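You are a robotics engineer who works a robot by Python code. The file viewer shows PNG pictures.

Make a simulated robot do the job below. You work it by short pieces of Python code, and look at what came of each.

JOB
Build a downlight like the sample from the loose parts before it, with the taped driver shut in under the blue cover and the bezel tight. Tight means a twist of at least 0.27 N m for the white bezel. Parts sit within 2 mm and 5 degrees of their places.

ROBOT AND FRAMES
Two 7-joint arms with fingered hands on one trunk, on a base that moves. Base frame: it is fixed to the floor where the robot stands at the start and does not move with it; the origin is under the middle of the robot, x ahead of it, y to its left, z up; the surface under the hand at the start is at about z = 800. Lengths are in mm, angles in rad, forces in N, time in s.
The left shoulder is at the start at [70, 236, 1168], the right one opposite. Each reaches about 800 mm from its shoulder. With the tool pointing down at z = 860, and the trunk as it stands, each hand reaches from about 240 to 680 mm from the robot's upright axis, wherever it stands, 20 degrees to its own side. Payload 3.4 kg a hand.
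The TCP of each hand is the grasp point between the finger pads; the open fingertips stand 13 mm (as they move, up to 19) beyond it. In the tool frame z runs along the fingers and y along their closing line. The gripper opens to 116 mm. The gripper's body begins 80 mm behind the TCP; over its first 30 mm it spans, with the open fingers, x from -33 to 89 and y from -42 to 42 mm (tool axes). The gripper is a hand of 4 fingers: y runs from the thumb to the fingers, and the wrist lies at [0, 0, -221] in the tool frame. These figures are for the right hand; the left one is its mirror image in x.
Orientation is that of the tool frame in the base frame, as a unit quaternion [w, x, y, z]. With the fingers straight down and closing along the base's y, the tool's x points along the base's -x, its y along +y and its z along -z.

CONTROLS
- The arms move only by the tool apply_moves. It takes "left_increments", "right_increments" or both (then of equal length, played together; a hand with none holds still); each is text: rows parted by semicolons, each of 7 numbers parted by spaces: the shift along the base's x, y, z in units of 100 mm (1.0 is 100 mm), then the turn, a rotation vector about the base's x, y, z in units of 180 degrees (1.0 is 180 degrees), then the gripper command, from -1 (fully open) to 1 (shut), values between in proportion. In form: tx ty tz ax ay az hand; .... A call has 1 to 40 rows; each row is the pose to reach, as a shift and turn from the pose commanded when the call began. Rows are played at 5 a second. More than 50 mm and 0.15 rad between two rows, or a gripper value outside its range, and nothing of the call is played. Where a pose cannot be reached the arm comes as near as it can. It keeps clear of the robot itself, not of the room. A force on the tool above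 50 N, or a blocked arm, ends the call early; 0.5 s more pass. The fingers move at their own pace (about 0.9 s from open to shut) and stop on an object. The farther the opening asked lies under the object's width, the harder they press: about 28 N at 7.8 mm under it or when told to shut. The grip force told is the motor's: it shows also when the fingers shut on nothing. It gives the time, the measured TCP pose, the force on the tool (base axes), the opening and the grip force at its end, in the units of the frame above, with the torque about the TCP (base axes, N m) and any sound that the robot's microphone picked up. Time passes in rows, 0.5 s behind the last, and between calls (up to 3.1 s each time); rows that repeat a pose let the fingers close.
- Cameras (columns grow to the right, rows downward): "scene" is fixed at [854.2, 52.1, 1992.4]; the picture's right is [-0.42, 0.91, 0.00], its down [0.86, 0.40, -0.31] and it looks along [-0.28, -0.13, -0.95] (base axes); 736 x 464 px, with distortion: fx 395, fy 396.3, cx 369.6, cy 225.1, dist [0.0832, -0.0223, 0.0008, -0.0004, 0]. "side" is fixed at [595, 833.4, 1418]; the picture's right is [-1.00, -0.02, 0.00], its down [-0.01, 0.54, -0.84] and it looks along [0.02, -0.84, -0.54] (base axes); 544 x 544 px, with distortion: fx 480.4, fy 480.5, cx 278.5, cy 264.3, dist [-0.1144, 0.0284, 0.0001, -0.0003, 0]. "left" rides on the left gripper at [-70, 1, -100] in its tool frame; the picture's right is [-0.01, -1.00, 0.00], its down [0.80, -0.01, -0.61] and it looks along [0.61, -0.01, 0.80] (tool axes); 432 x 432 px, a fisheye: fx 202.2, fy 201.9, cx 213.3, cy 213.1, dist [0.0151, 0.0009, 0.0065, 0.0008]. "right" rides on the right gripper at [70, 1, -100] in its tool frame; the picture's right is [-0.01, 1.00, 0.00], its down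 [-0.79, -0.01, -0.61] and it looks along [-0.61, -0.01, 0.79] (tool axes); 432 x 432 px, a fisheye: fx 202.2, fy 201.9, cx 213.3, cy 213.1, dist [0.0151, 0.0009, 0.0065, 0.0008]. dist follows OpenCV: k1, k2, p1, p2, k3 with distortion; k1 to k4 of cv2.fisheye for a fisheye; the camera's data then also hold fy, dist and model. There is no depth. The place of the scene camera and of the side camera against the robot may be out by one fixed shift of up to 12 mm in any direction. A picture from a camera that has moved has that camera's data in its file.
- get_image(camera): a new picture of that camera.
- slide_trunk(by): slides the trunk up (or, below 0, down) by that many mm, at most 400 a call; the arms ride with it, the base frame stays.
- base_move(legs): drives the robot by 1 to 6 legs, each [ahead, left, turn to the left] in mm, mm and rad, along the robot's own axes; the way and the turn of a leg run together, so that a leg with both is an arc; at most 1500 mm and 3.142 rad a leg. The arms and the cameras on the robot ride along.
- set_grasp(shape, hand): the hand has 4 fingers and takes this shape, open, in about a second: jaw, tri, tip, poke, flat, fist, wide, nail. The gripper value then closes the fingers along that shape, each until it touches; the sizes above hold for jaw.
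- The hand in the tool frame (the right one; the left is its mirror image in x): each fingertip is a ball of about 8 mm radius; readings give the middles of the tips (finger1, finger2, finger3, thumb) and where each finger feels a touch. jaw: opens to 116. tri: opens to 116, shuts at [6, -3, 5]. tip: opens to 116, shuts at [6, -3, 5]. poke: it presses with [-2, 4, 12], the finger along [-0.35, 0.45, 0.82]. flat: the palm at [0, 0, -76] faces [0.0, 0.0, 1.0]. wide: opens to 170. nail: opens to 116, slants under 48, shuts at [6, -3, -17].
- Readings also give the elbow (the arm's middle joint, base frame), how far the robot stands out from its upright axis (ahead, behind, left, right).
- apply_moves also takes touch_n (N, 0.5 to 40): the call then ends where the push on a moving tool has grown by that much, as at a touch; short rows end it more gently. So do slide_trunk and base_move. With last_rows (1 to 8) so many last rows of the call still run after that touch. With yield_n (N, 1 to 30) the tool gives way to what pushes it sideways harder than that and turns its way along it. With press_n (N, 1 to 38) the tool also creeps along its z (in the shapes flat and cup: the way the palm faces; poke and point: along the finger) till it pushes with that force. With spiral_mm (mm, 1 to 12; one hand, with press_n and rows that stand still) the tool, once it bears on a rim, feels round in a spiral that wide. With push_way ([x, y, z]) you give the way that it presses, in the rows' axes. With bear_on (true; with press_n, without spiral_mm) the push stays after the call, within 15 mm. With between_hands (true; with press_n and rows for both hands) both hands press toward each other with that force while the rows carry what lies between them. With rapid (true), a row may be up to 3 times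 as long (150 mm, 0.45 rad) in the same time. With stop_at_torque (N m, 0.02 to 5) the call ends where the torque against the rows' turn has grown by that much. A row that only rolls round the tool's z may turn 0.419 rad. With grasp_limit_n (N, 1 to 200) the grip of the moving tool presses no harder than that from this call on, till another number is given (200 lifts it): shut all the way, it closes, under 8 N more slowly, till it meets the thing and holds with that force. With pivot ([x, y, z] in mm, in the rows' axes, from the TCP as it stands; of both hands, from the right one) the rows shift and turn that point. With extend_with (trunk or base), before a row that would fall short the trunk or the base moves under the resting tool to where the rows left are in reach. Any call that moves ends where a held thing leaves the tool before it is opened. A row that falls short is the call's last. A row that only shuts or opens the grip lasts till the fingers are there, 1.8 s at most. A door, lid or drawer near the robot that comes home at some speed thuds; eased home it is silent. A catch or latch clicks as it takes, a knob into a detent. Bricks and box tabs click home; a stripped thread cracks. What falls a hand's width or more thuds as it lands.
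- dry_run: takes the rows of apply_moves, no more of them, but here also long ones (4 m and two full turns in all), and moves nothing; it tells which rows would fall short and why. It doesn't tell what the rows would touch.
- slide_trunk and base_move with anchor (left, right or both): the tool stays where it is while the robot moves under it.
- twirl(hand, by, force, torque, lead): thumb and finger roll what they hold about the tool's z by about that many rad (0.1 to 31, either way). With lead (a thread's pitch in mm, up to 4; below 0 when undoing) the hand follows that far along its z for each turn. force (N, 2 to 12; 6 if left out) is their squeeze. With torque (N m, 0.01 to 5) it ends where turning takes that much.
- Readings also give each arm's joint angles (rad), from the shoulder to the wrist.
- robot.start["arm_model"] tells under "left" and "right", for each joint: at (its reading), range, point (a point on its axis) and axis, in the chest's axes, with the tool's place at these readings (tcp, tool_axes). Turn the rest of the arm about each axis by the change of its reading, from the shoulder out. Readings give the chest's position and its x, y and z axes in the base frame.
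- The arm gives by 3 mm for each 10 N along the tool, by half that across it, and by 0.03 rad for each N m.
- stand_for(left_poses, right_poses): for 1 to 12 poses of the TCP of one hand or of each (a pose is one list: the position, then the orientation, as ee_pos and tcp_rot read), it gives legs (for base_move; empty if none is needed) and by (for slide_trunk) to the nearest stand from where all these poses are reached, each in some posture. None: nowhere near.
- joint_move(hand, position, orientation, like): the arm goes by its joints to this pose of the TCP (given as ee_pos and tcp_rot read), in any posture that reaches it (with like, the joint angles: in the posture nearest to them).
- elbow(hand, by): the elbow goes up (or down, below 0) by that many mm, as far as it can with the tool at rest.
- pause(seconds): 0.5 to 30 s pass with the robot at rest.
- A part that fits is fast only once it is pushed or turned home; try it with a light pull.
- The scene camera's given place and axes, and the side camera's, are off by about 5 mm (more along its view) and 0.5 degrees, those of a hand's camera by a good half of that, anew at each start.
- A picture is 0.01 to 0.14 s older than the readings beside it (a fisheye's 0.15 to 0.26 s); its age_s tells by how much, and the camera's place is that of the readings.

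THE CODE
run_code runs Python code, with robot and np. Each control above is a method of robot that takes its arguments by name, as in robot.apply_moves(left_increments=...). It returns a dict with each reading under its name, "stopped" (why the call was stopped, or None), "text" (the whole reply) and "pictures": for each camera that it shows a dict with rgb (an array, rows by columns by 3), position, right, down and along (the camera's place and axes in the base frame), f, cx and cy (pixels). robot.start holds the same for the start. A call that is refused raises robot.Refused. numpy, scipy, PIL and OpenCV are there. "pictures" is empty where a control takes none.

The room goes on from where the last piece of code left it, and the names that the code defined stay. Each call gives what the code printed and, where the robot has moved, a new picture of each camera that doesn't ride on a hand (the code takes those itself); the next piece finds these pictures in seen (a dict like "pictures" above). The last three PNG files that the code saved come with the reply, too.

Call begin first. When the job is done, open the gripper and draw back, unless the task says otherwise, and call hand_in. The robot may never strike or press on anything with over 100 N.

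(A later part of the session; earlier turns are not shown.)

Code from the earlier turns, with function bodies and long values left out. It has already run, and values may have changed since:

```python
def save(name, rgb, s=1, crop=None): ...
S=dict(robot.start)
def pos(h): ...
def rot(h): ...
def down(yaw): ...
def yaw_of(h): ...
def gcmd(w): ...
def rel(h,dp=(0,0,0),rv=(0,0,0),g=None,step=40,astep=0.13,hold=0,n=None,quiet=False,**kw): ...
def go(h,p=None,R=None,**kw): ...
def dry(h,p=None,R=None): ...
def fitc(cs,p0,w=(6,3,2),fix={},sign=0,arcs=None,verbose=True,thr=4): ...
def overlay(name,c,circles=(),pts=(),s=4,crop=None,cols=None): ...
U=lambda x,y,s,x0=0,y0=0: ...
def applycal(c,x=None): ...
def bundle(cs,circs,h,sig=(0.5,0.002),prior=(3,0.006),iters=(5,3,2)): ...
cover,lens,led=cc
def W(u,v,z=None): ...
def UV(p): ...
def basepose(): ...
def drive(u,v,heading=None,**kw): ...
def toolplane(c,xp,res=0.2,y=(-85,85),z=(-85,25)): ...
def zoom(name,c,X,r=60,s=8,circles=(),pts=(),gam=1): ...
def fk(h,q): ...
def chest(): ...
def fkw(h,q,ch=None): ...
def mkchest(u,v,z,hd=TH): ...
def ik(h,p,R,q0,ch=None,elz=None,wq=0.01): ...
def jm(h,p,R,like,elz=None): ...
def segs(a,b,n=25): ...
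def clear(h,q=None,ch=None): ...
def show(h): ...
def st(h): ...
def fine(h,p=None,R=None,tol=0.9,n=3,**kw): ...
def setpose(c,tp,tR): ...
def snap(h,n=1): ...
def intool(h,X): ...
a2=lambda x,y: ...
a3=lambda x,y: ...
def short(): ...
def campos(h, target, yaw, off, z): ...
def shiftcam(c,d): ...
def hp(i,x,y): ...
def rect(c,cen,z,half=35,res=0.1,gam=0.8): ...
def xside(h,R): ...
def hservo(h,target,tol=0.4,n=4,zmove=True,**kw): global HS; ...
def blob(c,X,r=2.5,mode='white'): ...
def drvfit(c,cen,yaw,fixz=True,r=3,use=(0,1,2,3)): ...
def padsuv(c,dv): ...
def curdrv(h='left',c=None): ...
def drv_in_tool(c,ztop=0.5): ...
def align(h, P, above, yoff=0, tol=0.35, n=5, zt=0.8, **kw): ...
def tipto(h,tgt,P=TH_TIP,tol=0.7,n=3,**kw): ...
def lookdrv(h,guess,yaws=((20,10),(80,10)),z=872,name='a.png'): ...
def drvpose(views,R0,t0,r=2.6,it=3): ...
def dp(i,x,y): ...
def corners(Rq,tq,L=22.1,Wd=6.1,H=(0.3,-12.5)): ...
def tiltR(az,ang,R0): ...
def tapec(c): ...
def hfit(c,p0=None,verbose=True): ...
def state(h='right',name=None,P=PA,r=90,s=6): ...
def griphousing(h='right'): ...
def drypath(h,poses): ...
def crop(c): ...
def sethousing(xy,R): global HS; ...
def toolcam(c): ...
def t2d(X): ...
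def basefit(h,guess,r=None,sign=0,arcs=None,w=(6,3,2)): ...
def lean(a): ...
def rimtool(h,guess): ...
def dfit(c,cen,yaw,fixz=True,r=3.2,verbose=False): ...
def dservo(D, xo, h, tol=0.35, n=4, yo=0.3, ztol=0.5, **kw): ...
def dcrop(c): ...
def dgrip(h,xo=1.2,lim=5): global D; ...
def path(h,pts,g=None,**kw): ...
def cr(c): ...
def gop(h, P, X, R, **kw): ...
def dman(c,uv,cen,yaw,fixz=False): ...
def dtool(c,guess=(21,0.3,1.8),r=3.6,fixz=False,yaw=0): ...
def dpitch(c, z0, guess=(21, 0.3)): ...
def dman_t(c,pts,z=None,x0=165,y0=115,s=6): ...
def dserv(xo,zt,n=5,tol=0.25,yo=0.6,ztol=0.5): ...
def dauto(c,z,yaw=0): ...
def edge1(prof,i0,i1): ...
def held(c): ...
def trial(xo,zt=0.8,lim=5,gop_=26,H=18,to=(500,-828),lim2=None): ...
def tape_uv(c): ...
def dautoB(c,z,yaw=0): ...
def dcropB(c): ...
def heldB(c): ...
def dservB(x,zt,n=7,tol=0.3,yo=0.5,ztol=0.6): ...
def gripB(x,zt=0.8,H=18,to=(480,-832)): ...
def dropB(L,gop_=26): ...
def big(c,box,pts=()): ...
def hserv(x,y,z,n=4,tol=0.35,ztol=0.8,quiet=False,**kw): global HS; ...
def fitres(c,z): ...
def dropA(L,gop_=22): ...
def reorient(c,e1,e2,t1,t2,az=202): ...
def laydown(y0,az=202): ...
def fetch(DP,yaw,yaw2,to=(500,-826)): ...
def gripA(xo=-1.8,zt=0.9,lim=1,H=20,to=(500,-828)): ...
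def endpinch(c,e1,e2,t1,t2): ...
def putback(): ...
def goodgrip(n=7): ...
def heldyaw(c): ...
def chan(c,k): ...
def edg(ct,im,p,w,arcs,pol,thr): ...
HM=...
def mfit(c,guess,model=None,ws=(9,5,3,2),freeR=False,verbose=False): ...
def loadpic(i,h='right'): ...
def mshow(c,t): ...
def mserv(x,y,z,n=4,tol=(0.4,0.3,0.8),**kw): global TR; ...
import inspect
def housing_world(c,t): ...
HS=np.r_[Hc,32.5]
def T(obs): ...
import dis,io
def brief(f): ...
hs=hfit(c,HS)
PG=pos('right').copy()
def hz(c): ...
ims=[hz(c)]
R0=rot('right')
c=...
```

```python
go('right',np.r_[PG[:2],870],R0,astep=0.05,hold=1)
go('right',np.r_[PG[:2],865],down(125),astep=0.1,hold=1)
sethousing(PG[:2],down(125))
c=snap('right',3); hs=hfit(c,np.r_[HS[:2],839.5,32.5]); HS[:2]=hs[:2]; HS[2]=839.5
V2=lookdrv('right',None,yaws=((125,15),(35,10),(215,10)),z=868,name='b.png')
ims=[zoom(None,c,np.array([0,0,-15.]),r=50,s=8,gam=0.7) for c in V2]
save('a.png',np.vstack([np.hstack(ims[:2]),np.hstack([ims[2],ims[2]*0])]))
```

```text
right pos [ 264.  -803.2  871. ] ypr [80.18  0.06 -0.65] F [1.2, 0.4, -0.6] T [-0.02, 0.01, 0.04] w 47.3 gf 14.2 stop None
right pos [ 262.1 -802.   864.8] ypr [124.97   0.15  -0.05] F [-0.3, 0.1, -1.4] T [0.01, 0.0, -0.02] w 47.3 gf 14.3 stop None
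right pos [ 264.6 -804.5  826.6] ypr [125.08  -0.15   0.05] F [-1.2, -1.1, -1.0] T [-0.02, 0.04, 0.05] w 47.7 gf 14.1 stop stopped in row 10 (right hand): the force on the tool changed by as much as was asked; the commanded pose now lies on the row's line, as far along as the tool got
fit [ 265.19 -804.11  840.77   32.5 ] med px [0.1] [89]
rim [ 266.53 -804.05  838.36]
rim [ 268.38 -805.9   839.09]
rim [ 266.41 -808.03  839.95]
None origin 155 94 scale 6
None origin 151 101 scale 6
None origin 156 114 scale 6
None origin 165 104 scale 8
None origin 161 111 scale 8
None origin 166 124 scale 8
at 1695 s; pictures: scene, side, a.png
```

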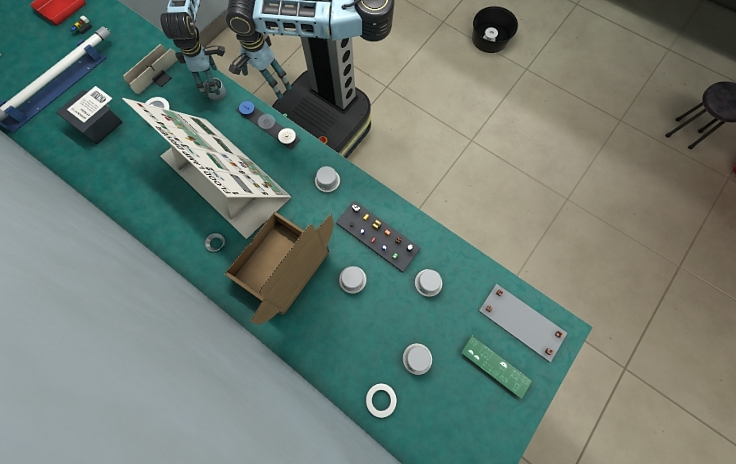

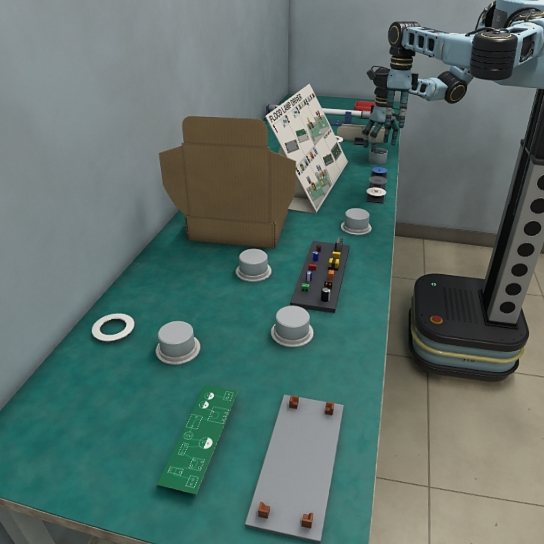

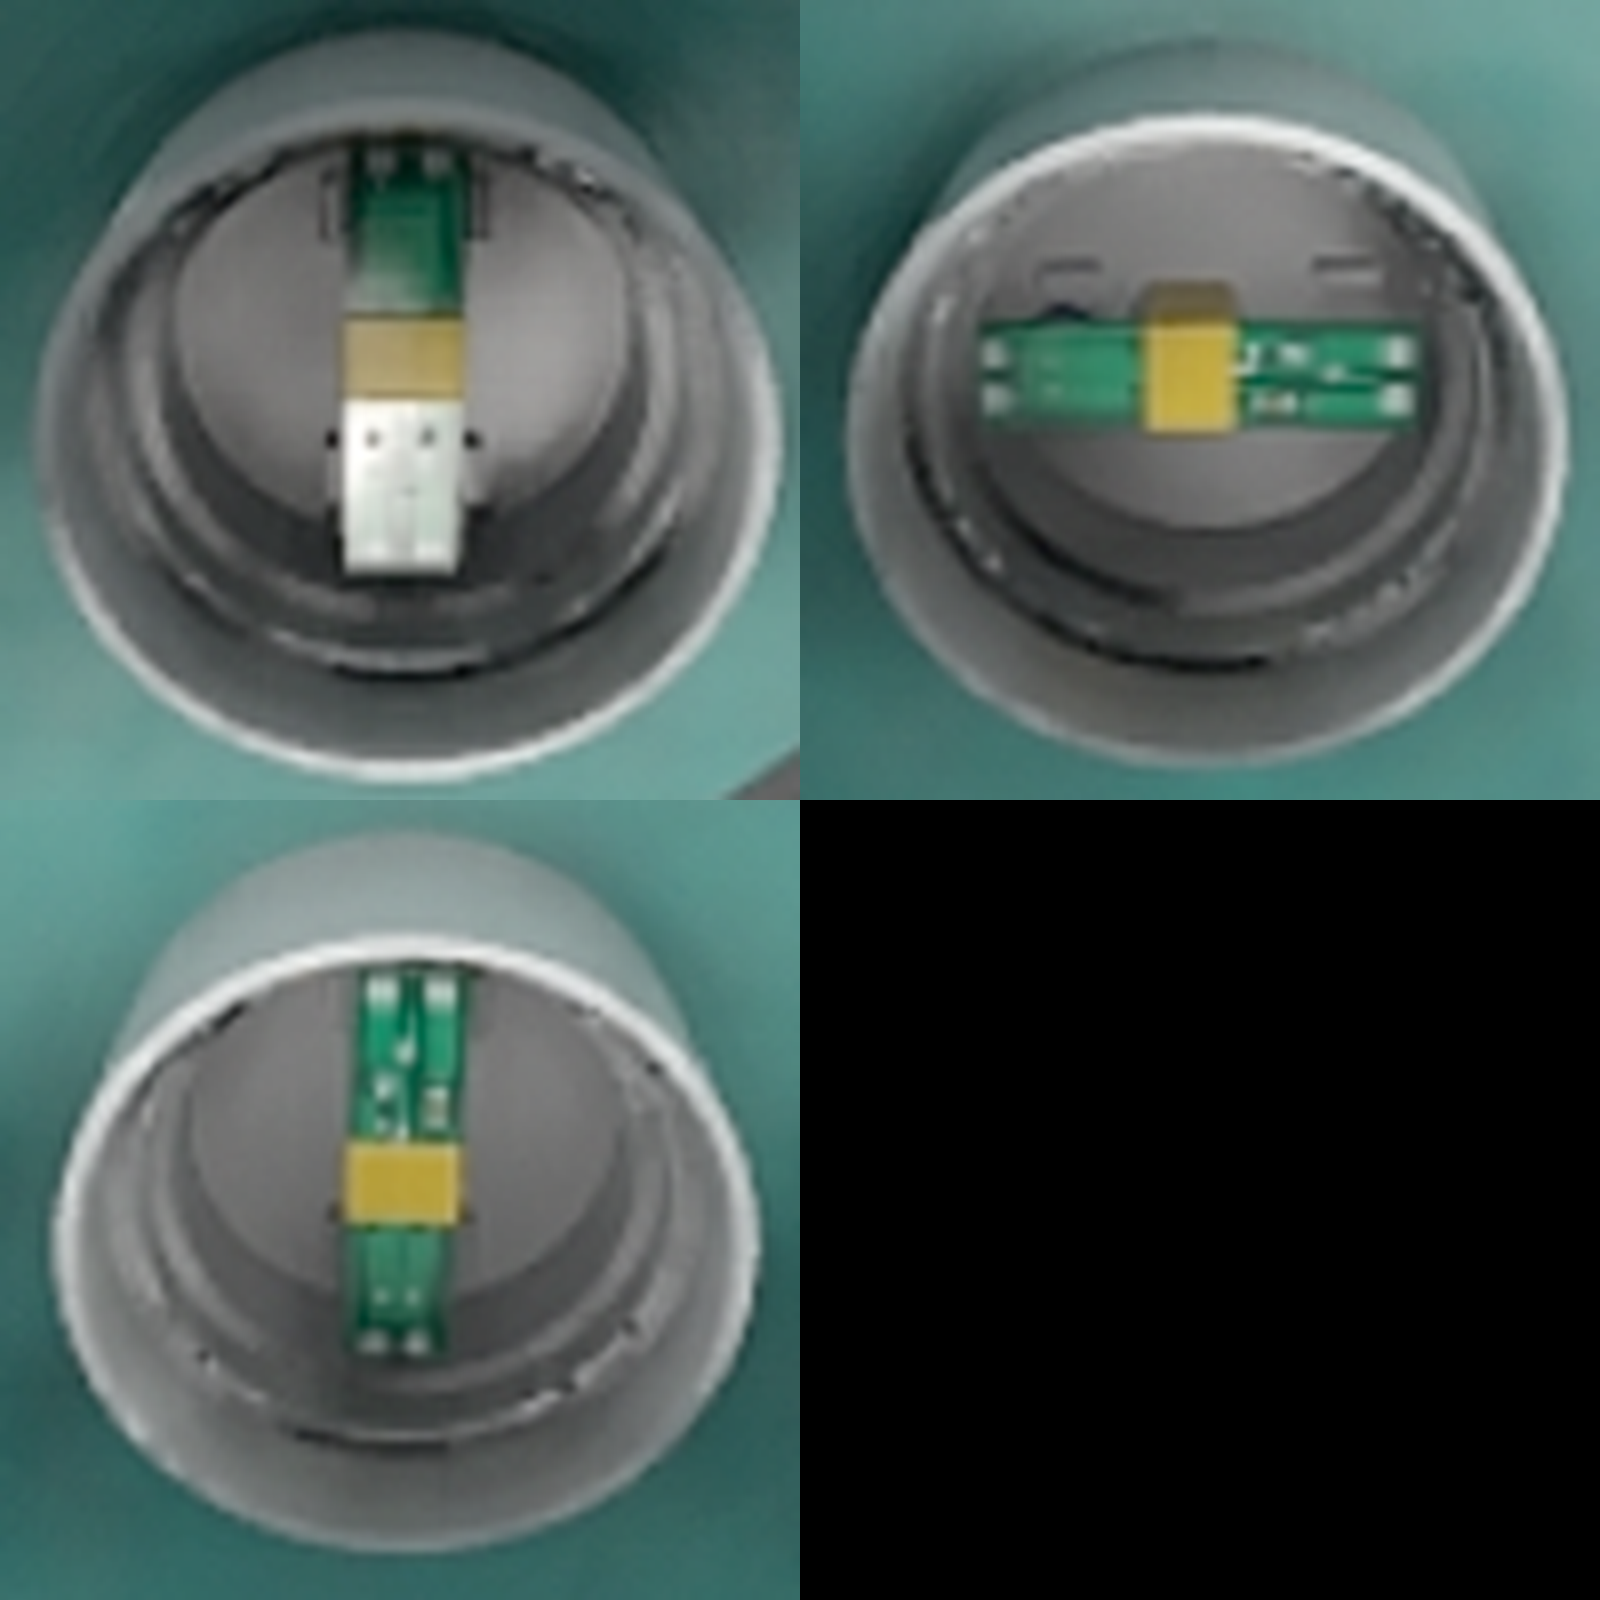

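```python
print(yaw_of('right'),pos('right')); st('right')
OR=[(165,104),(161,111),(166,124)]
P={'Nb':{0:(437,165),1:(195,353),2:(373,543)},
   'No':{0:(381,165),1:(196,400),2:(417,543)},
   'Sb':{1:(597,352),2:(382,190)},
   'So':{1:(596,402),2:(440,190)},
   'tNb':{0:(463,318),1:(346,324),2:(347,424)},
   'tSb':{0:(463,400),1:(436,324),2:(348,343)},
   'tSo':{0:(345,400),1:(434,430),2:(460,343)},
   'tNo':{0:(346,318),1:(348,430),2:(458,424)}}
Q={}
for k,o in P.items():
    r=T(o); Q[k]=r[0]
d=(Q['Nb']+Q['No']-Q['Sb']-Q['So'])/2; a=np.arctan2(d[1],d[0]); print('dir',np.degrees(a),'pitch',np.degrees(np.arcsin(d[2]/np.linalg.norm(d))))
Rs=np.array([[np.cos(a),np.sin(a),0],[-np.sin(a),np.cos(a),0],[0,0,1]])
for k in Q: print(k,np.round(Rs@Q[k],2))
```

```text
[-53.49   0.36   0.05] [ 264.3 -805.9  869.5]
   elbow [ 195.74 -921.64] 1037.3 {'lid': 689, 'sheet': 135} [0.408, 0.03, -0.689, 1.538, -2.852, 1.834, 3.019] chest z 1282.7
dir -56.15775725457147 pitch 0.27404067650716624
Nb [ 21.72  -2.65 -23.98]
No [ 21.71   2.48 -23.99]
Sb [-19.37  -2.94 -24.05]
So [-19.56   2.78 -24.32]
tNb [  6.41  -5.76 -23.26]
tSb [ -2.62  -5.87 -23.85]
tSo [ -2.78   5.9  -24.11]
tNo [  6.22   5.89 -23.44]
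at 1695 s; pictures: none, as the robot has not moved
```

```python
rel('right',dp=(0,0,25))
go('right',None,down(10),astep=0.14); go('right',None,down(77),astep=0.14)
print(cover,lens,led, pos('left'))
CV=[]
for yw,off in ((77,5),(167,5)):
    go('right',campos('right',cover,yw,off,862),down(yw),g=gcmd(70),step=25,astep=0.14,hold=3)
    CV.append(snap('right',4))
ims=[zoom(None,c,np.array(cover[:3]),r=50,s=9,gam=0.8) for c in CV]
save('a.png',np.hstack(ims)); st('right')
```

```text
right pos [ 263.9 -805.7  894.7] ypr [-53.49   0.46   0.1 ] F [1.0, 0.3, 0.2] T [0.01, -0.02, 0.04] w 79.4 gf 0.1 stop None
right pos [ 264.  -805.6  894.3] ypr [ 9.87 -0.1   0.12] F [0.7, -0.3, 0.1] T [0.01, 0.0, -0.02] w 79.4 gf 0.1 stop None
right pos [ 266.6 -804.9  894.4] ypr [77.02  0.22 -0.46] F [-0.6, 0.2, 0.1] T [0.0, 0.0, -0.02] w 79.4 gf 0.1 stop None
[ 283.57 -671.46  821.35   25.95] [ 302.67 -583.63  822.82   28.97] [ 321.65 -495.77  821.58   29.13] [ 284.5 -531.2 1040.1]
right pos [ 282.8 -667.5  861.1] ypr [77.09  0.21  0.27] F [0.9, 0.8, -0.1] T [0.01, -0.02, -0.01] w 70.5 gf 0.0 stop None
right pos [ 278.6 -669.5  861.4] ypr [166.91   0.23   0.03] F [-0.5, -0.3, 0.2] T [-0.01, -0.02, 0.02] w 70.5 gf 0.0 stop None
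None origin 163 118 scale 9
None origin 166 116 scale 9
   elbow [ 300.42 -873.23] 1151.9 {'lid': 564, 'sheet': 162} [1.044, -0.122, -1.559, 1.098, -2.073, 1.405, -0.288] chest z 1282.6
at 1705 s; pictures: scene, side, a.png
```

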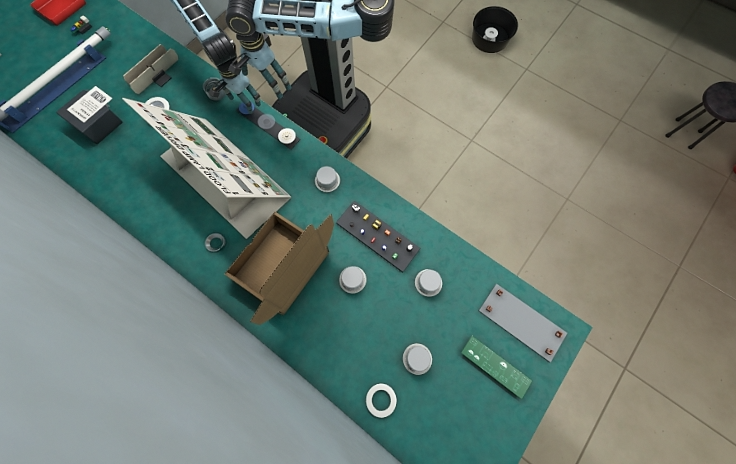

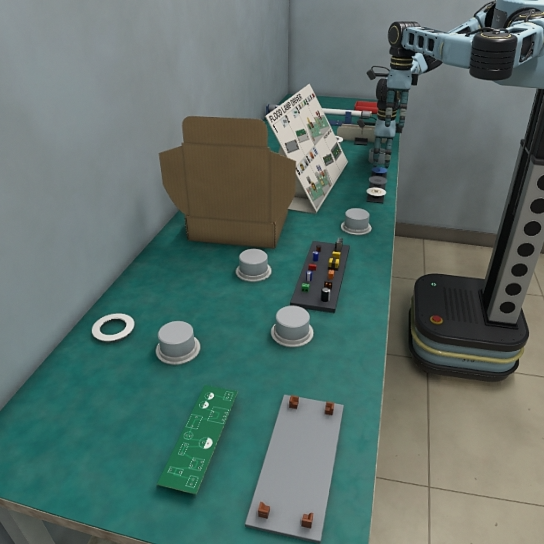

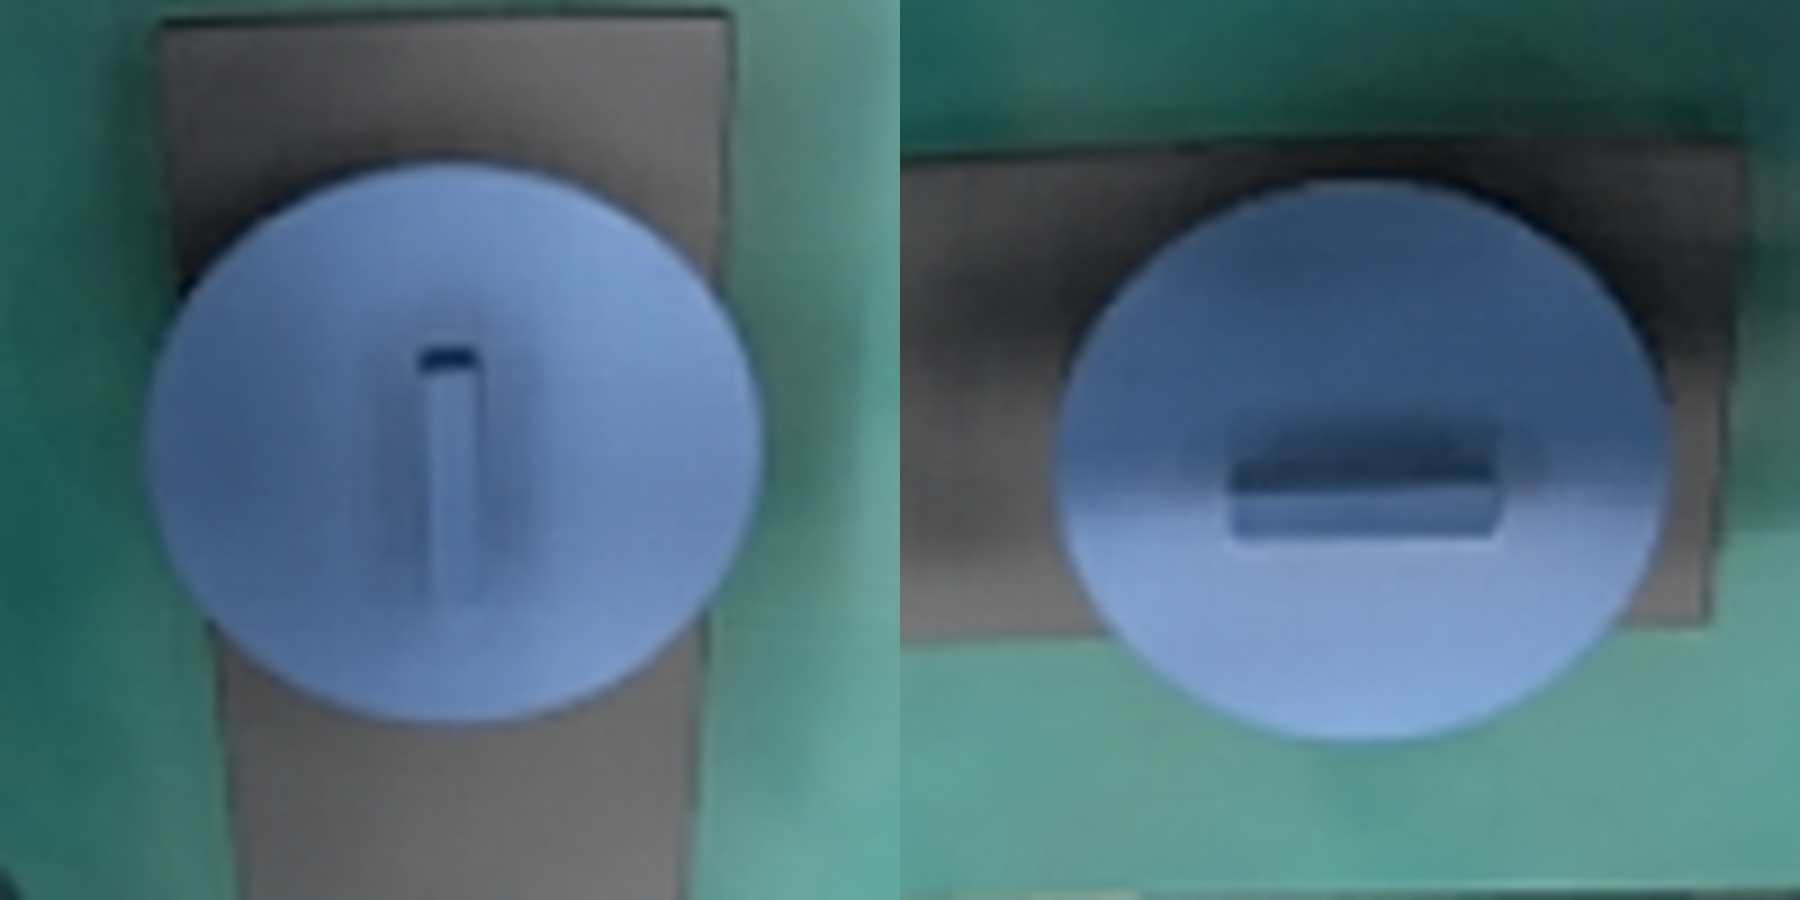

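```python
print(HM); 
for f in (mfit,chan,edg): brief(f); print()
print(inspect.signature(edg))
print([k for k in S if 'right' in k])
go('left',W(300,-330,1060),None,step=35)
st('left')
```

```text
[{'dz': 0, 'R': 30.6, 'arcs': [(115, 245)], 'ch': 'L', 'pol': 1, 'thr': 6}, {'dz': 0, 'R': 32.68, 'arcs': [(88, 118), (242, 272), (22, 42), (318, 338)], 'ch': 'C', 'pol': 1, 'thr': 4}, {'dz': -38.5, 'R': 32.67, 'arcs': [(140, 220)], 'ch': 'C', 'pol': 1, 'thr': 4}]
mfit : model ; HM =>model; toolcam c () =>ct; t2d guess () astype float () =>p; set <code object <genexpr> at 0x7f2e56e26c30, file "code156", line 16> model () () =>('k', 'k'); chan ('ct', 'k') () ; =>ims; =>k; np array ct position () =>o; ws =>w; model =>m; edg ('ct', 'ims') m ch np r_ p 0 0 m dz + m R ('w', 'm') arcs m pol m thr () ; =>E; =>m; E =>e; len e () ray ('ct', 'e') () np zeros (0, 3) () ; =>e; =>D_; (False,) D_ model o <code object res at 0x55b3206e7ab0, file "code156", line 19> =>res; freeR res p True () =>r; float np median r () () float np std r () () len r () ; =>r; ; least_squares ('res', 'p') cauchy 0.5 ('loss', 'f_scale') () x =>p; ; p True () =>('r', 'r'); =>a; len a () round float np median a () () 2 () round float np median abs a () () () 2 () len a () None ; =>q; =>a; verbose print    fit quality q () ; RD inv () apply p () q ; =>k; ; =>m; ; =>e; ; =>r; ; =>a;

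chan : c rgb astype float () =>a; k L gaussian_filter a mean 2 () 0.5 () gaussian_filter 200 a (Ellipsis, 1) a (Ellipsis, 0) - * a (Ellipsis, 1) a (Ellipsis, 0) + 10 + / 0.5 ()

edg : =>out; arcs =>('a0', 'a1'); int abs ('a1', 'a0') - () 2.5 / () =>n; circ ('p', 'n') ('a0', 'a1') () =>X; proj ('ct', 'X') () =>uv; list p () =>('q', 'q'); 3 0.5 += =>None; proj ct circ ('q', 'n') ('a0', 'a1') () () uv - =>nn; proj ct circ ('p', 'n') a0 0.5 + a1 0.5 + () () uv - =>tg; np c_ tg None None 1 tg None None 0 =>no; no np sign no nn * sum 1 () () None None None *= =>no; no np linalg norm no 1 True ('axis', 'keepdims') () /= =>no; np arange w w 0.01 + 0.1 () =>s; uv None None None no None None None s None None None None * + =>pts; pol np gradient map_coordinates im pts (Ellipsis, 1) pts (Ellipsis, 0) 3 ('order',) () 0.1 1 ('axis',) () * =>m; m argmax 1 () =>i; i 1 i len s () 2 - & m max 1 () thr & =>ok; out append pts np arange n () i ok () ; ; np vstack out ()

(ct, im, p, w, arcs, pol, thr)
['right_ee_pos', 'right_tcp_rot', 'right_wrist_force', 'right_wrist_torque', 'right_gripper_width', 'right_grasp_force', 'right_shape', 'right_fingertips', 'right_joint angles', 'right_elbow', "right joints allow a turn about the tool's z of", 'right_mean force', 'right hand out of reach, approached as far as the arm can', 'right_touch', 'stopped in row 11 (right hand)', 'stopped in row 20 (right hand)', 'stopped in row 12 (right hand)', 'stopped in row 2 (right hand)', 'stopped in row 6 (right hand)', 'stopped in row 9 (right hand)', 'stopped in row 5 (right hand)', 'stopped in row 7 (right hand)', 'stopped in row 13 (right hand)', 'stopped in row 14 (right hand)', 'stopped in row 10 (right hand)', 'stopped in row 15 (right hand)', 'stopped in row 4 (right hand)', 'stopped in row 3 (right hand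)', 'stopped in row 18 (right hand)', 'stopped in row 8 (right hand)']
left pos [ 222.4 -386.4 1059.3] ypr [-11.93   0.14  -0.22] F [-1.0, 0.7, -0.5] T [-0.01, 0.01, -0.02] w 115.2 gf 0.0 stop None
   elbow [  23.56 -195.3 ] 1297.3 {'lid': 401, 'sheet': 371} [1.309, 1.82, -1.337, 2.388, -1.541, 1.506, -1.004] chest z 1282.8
at 1708 s; pictures: scene, side
```

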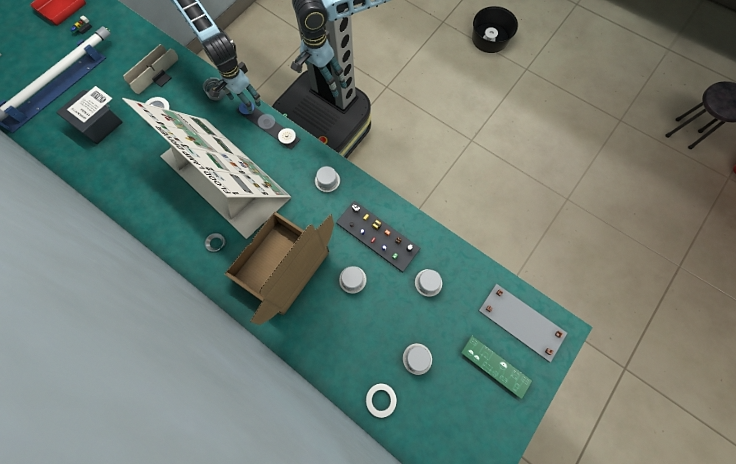

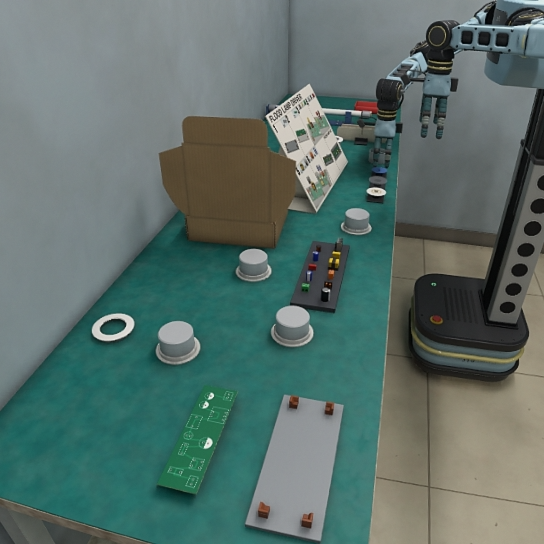

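```python
from scipy.ndimage import gaussian_filter
_chan0=chan
def chan(c,k):
    a=c['rgb'].astype(float)
    if k=='B': return gaussian_filter(300*(a[...,2]-a[...,1])/(a[...,2]+a[...,1]+10),0.5)
    if k=='R': return gaussian_filter(a[...,0],0.5)
    return _chan0(c,k)
CM=[{'dz':0,'R':25.95,'arcs':[(100,260)],'ch':'B','pol':-1,'thr':4},{'dz':0,'R':25.95,'arcs':[(-25,25)],'ch':'B','pol':-1,'thr':4}]
def serv(model,t0,tgt,n=4,tol=(0.4,0.4,0.8),h='right',step=1.5,**kw):
    t=np.array(t0,float)
    for i in range(n+1):
        c=snap(h,2); t,q=mfit(c,t,model)
        print('  in tool',t.round(2),'z',pos(h)[2],q)
        e=t-np.array(tgt)
        if (abs(e)<tol).all() or i==n: break
        if abs(e[2])<tol[2]: e[2]=0
        p0=pos(h).copy()
        r=rel(h,rot(h).apply(e),step=step if np.linalg.norm(e)<10 else 4,hold=2,quiet=True,**kw)
        t=t-rot(h).inv().apply(pos(h)-p0)
        if r['stopped']: show(h); c=snap(h,2); t,q=mfit(c,t,model); print('  in tool',t.round(2),q); break
    return c,t
def dshow(c,t,Rs=(26,),r=70,s=7,gam=0.8,name=None):
    ct=toolcam(c); p=t2d(t)
    return zoom(name,ct,p,r=r,s=s,gam=gam,circles=[np.r_[p,R] for R in Rs])
R77=down(77.5)
cv=np.array([283.6,-671.5,823])
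go('right',np.r_[(cv-R77.apply([18.6,0.5,0]))[:2],852],R77,g=gcmd(24),step=15,astep=0.14,hold=3)
c,t=serv(CM,intool('right',cv),(18.6,0.5,22))
print(pos('right')+rot('right').apply(t))
save('a.png',dshow(c,t))
```

```text
right pos [ 288.  -655.5  852.1] ypr [77.57 -0.23 -0.11] F [-0.3, 0.1, 0.8] T [0.01, 0.0, 0.02] w 23.7 gf 0.0 stop None
  in tool [18.99  1.32 26.1 ] z 852.1 [(-0.0, 0.12, 64), (0.08, 0.09, 20)]
  in tool [18.82  0.11 22.88] z 847.8 [(-0.0, 0.12, 64), (0.13, 0.17, 20)]
  in tool [18.95 -0.03 21.75] z 848.5 [(-0.0, 0.07, 64), (0.07, 0.15, 20)]
  in tool [18.29  1.65 22.16] z 848.6 [(-0.0, 0.13, 64), (0.08, 0.08, 20)]
  in tool [17.88  0.55 21.64] z 848.2 [(0.0, 0.13, 64), (0.06, 0.06, 20)]
[ 282.47 -673.71  826.6 ]
None origin 146 90 scale 7
at 1715 s; pictures: scene, side, a.png
```

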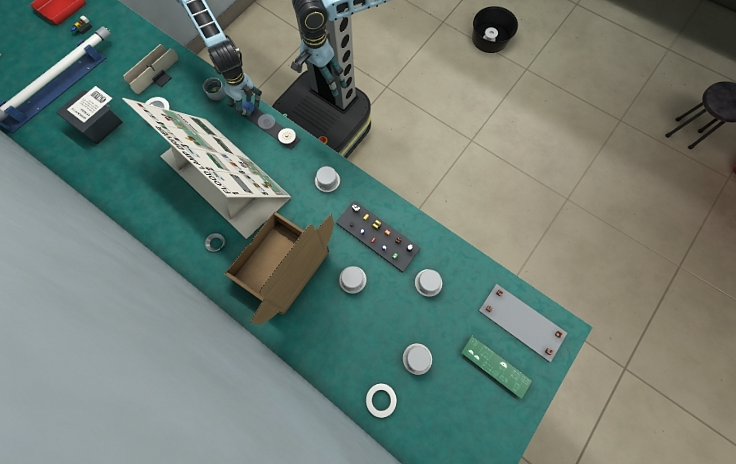

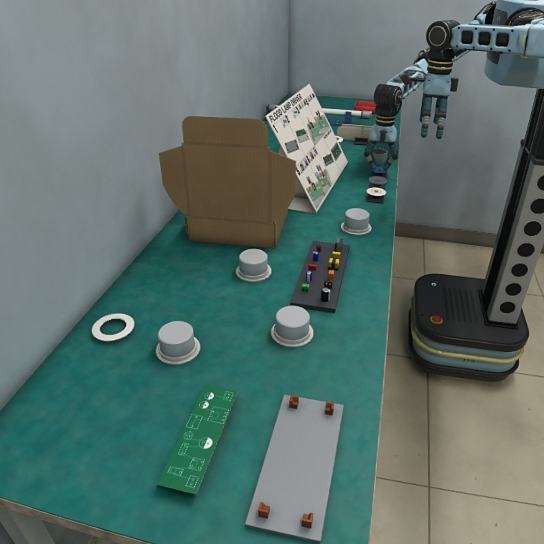

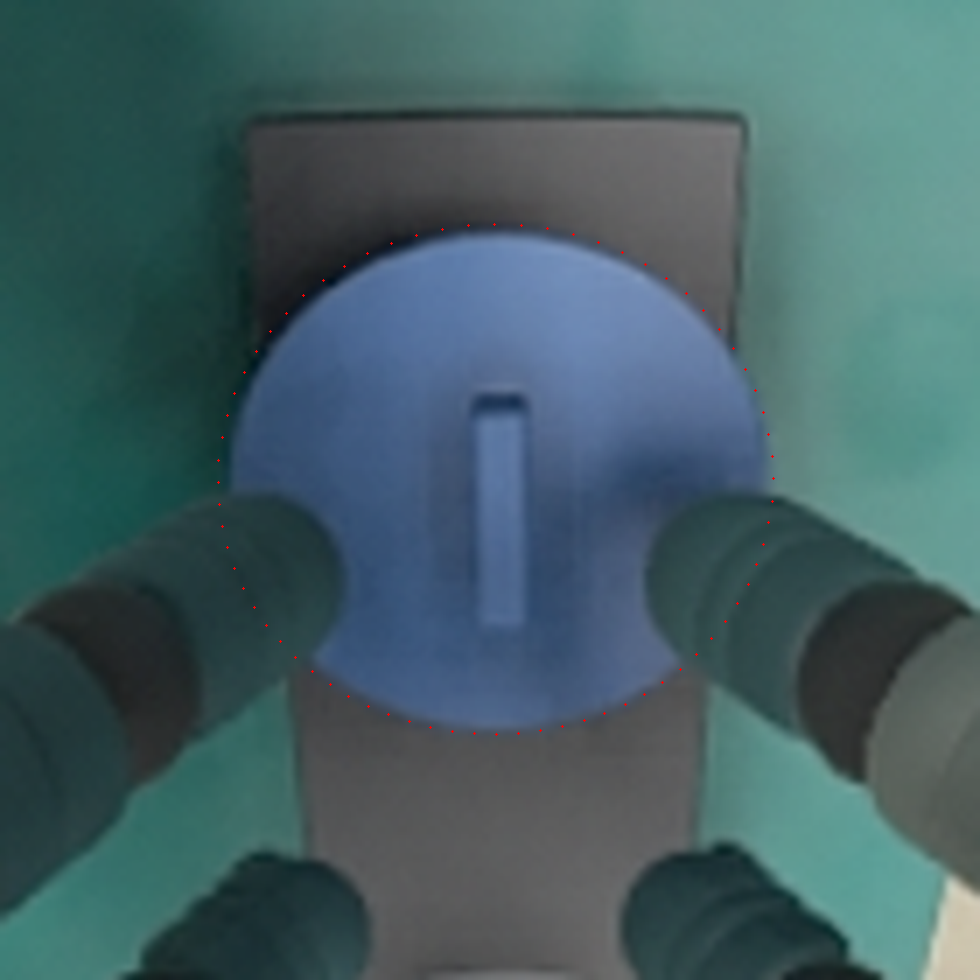

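```python
def chan(c,k):
    a=c['rgb'].astype(float)
    if k=='B': return gaussian_filter(2*(a[...,2]-a[...,1]),0.5)
    if k=='b': return gaussian_filter(a[...,2],0.5)
    if k=='R': return gaussian_filter(a[...,0],0.5)
    return _chan0(c,k)
c=snap('right',4)
for ch in 'BbRL':
    m=[dict(x,ch=ch) for x in CM]
    try:
        t2,q=mfit(c,t,m); print(ch,t2.round(2),q,pos('right')+rot('right').apply(t2))
    except Exception as e: print(ch,e)
t,q=mfit(c,t,CM); save('a.png',dshow(c,t,r=55,s=9))
```

```text
B [16.52  0.94 24.6 ] [(0.0, 0.06, 64), (-0.0, 0.08, 20)] [ 282.39 -672.31  823.64]
b [16.19  0.84 25.33] [(0.0, 0.07, 63), (0.0, 0.09, 20)] [ 282.56 -672.01  822.91]
R [16.11  0.8  25.55] [(0.01, 0.07, 61), (0.04, 0.08, 10)] [ 282.61 -671.94  822.68]
L [16.15  0.82 25.42] [(0.0, 0.06, 62), (0.01, 0.09, 20)] [ 282.58 -671.98  822.82]
None origin 161 105 scale 9
at 1715 s; pictures: a.png
```

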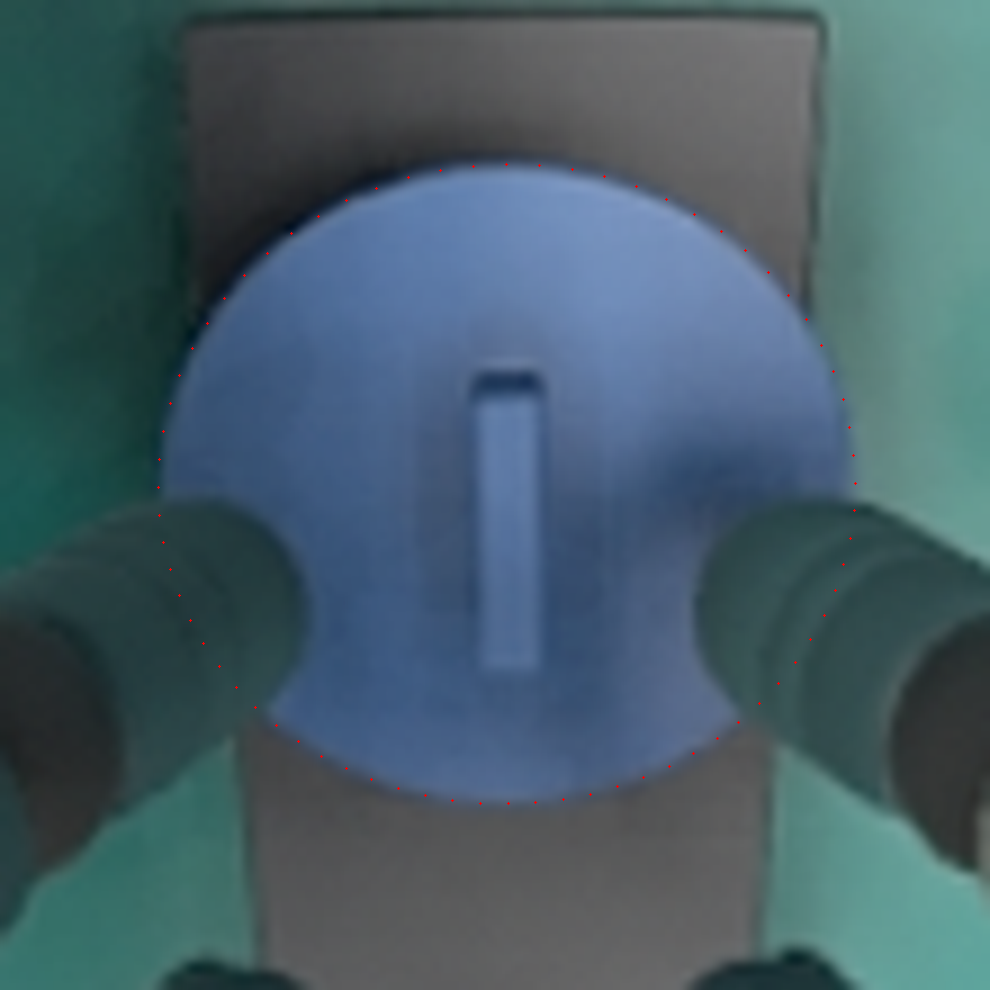

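```python
rel('right',g=gcmd(12),hold=2)
c,t=serv(CM,t,(18.6,0.5,18),tol=(0.4,0.5,1.0))
r=rel('right',dp=(0,0,-7),step=0.7,touch_n=2)
c=snap('right',3); t,q=mfit(c,t-[0,0,3],CM); print(t,q,S['right_touch'],S['right_fingertips'])
save('a.png',dshow(c,t,r=55,s=9))
```

```text
right pos [ 286.8 -656.3  848.2] ypr [77.57 -0.14 -0.18] F [0.1, 0.1, -0.3] T [0.01, -0.04, 0.01] w 11.2 gf 0.1 stop None
  in tool [16.7   0.79 24.67] z 848.2 [(-0.0, 0.06, 64), (0.01, 0.1, 20)]
  in tool [18.63 -0.02 18.52] z 842.7 [(-0.0, 0.07, 64), (-0.01, 0.09, 20)]
  in tool [18.34  0.66 18.01] z 842.1 [(-0.0, 0.06, 64), (0.01, 0.15, 20)]
right pos [ 288.8 -653.8  835.5] ypr [77.57 -0.22 -0.27] F [0.3, 0.1, 2.3] T [-0.07, -0.03, -0.01] w 11.3 gf 0.0 stop None
[17.9   0.82 12.15] [(0.0, 0.06, 64), (-0.0, 0.08, 20)] [[16.1, 15.0, 13.9], None, None, [16.5, -14.9, 14.0]] [[19.1, 14.0, 5.0], [-18.6, 14.0, 5.1], [-18.9, -14.0, 5.0], [19.7, -14.4, 5.2]]
None origin 162 111 scale 9
at 1721 s; pictures: scene, side, a.png
```

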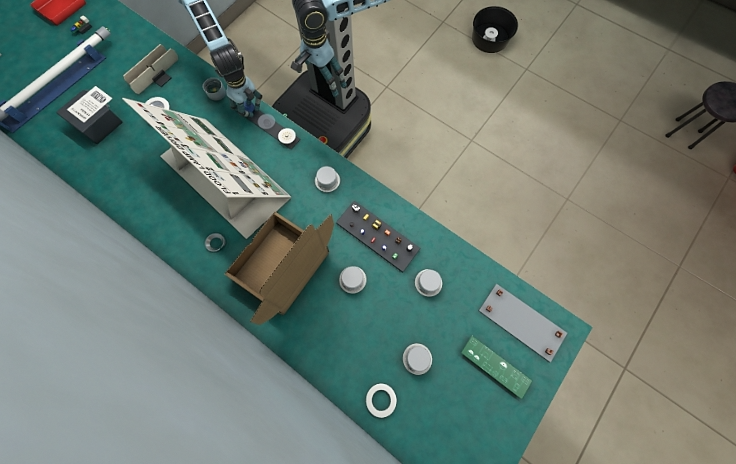

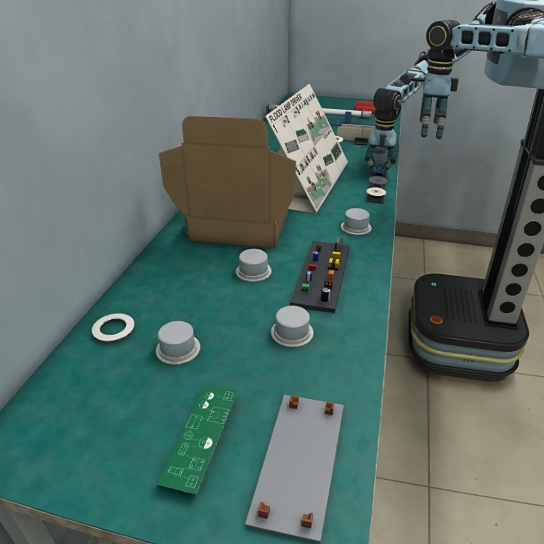

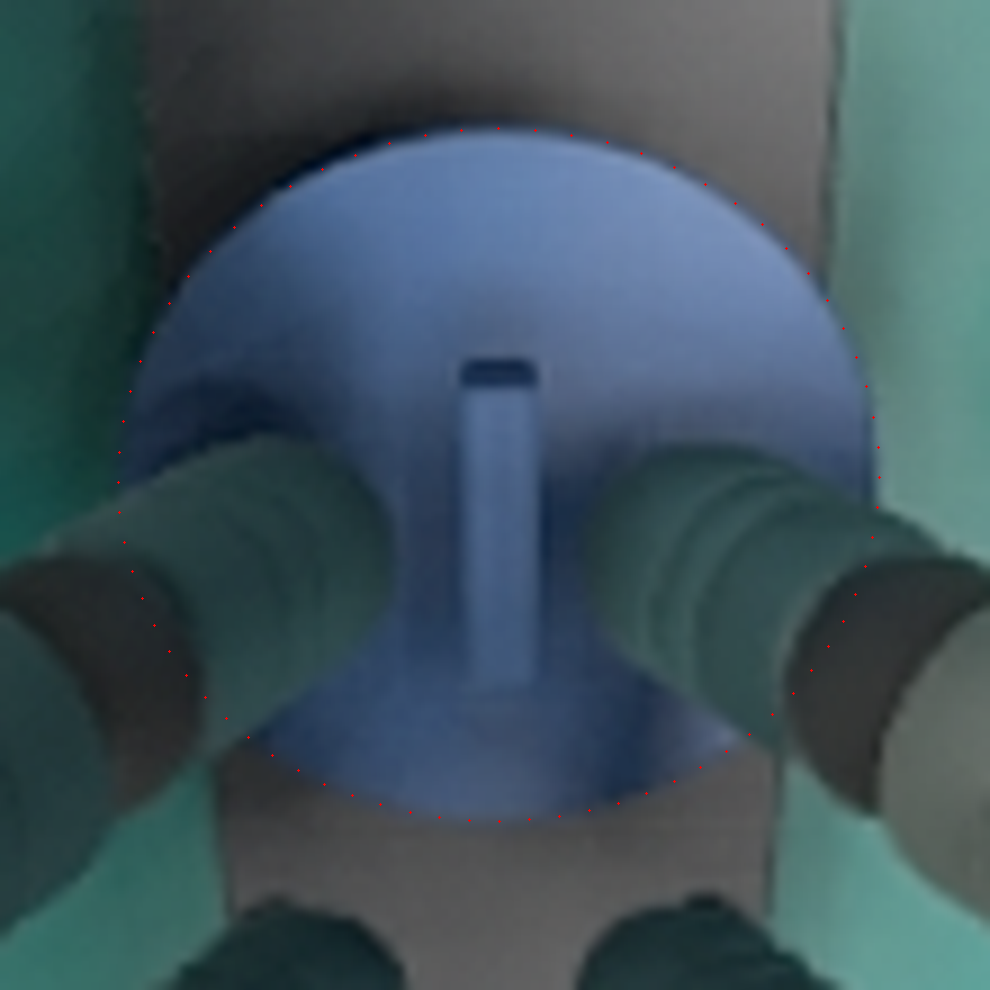

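```python
for m in CM: m['R']=26.37
rel('right',dp=(0,0,2.5),step=1.5,hold=1)
c,t=serv(CM,t+[-0.8,0,4],(18.9,0.6,16.3),tol=(0.35,0.5,0.8))
r=rel('right',dp=(0,0,-4),step=0.6,touch_n=2.5)
c=snap('right',3); t,q=mfit(c,t-[0,0,3],CM); print(t,q,S['right_touch'])
```

```text
right pos [ 288.  -653.1  835.9] ypr [77.57 -0.14 -0.18] F [0.1, -0.1, -0.6] T [0.02, -0.01, -0.02] w 11.2 gf 0.0 stop None
  in tool [17.37  0.98 14.09] z 835.9 [(-0.0, 0.06, 64), (0.01, 0.17, 20)]
  in tool [19.34  1.47 17.23] z 839.3 [(-0.0, 0.06, 64), (0.04, 0.16, 20)]
  in tool [18.81  0.83 16.76] z 838.4 [(-0.0, 0.06, 64), (0.01, 0.08, 20)]
right pos [ 288.2 -652.6  834.5] ypr [77.57 -0.22 -0.27] F [0.5, 0.1, 2.0] T [-0.06, 0.02, 0.04] w 11.3 gf 0.1 stop None
[18.29  0.55 13.94] [(0.0, 0.06, 64), (0.0, 0.08, 20)] [[18.4, 14.9, 14.2], None, None, [16.1, -15.2, 14.5]]
at 1725 s; pictures: scene, side
```

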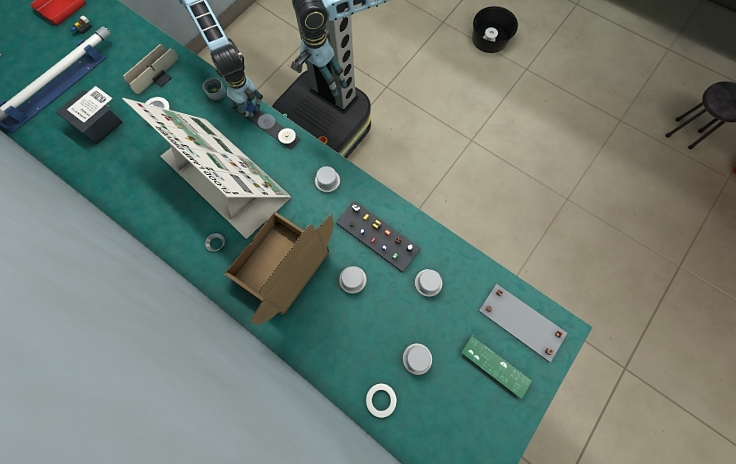

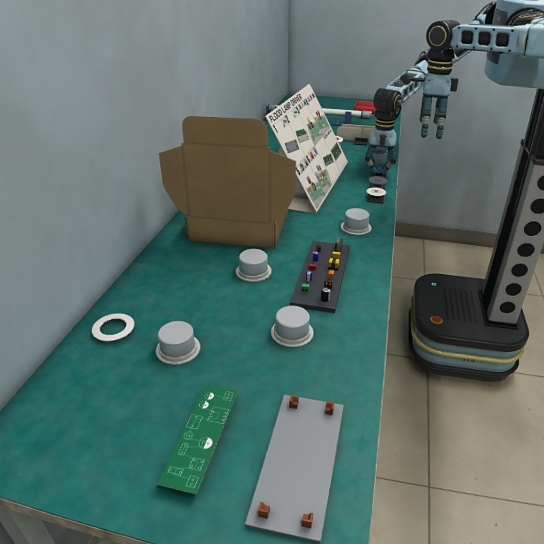

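```python
r=rel('right',g=1,hold=6,grasp_limit_n=4)
print(S['right_touch'],S['right_fingertips'])
c=snap('right',3); t,q=mfit(c,t,CM); print(t,q); a=dshow(c,t,r=55,s=8)
r=rel('right',dp=(0,0,3.5),step=1,hold=2)
print(S['right_touch'],S['right_fingertips'])
c=snap('right',3); t,q=mfit(c,t,CM); print(t,q)
save('a.png',np.hstack([a,dshow(c,t,r=55,s=8)]))
```

```text
right pos [ 288.  -652.6  834.8] ypr [77.5  -0.22 -0.27] F [0.4, -0.5, 4.0] T [-0.1, 0.01, 0.01] w 0.1 gf 3.9 stop None
[[19.1, 2.9, 8.3], None, None, [18.7, -2.4, 8.3]] [[18.5, 8.5, 4.7], [-19.0, 5.8, 4.6], [-18.9, -6.9, 4.3], [18.8, -6.9, 5.5]]
[18.19  0.75 14.42] [(-0.0, 0.06, 64), (0.0, 0.12, 20)]
None origin 161 109 scale 8
right pos [ 289.1 -652.9  836.4] ypr [77.5  -0.14 -0.18] F [-0.2, 0.2, 0.2] T [-0.03, 0.03, -0.03] w 0.1 gf 3.6 stop None
[[19.1, 2.9, 8.3], None, None, [18.7, -2.4, 8.3]] [[19.1, 5.8, 3.5], [-19.0, 5.8, 4.6], [-18.9, -6.9, 4.3], [18.8, -3.5, 4.0]]
[18.28  0.48 16.93] [(0.0, 0.06, 64), (0.0, 0.16, 18)]
None origin 161 107 scale 8
at 1728 s; pictures: scene, side, a.png
```

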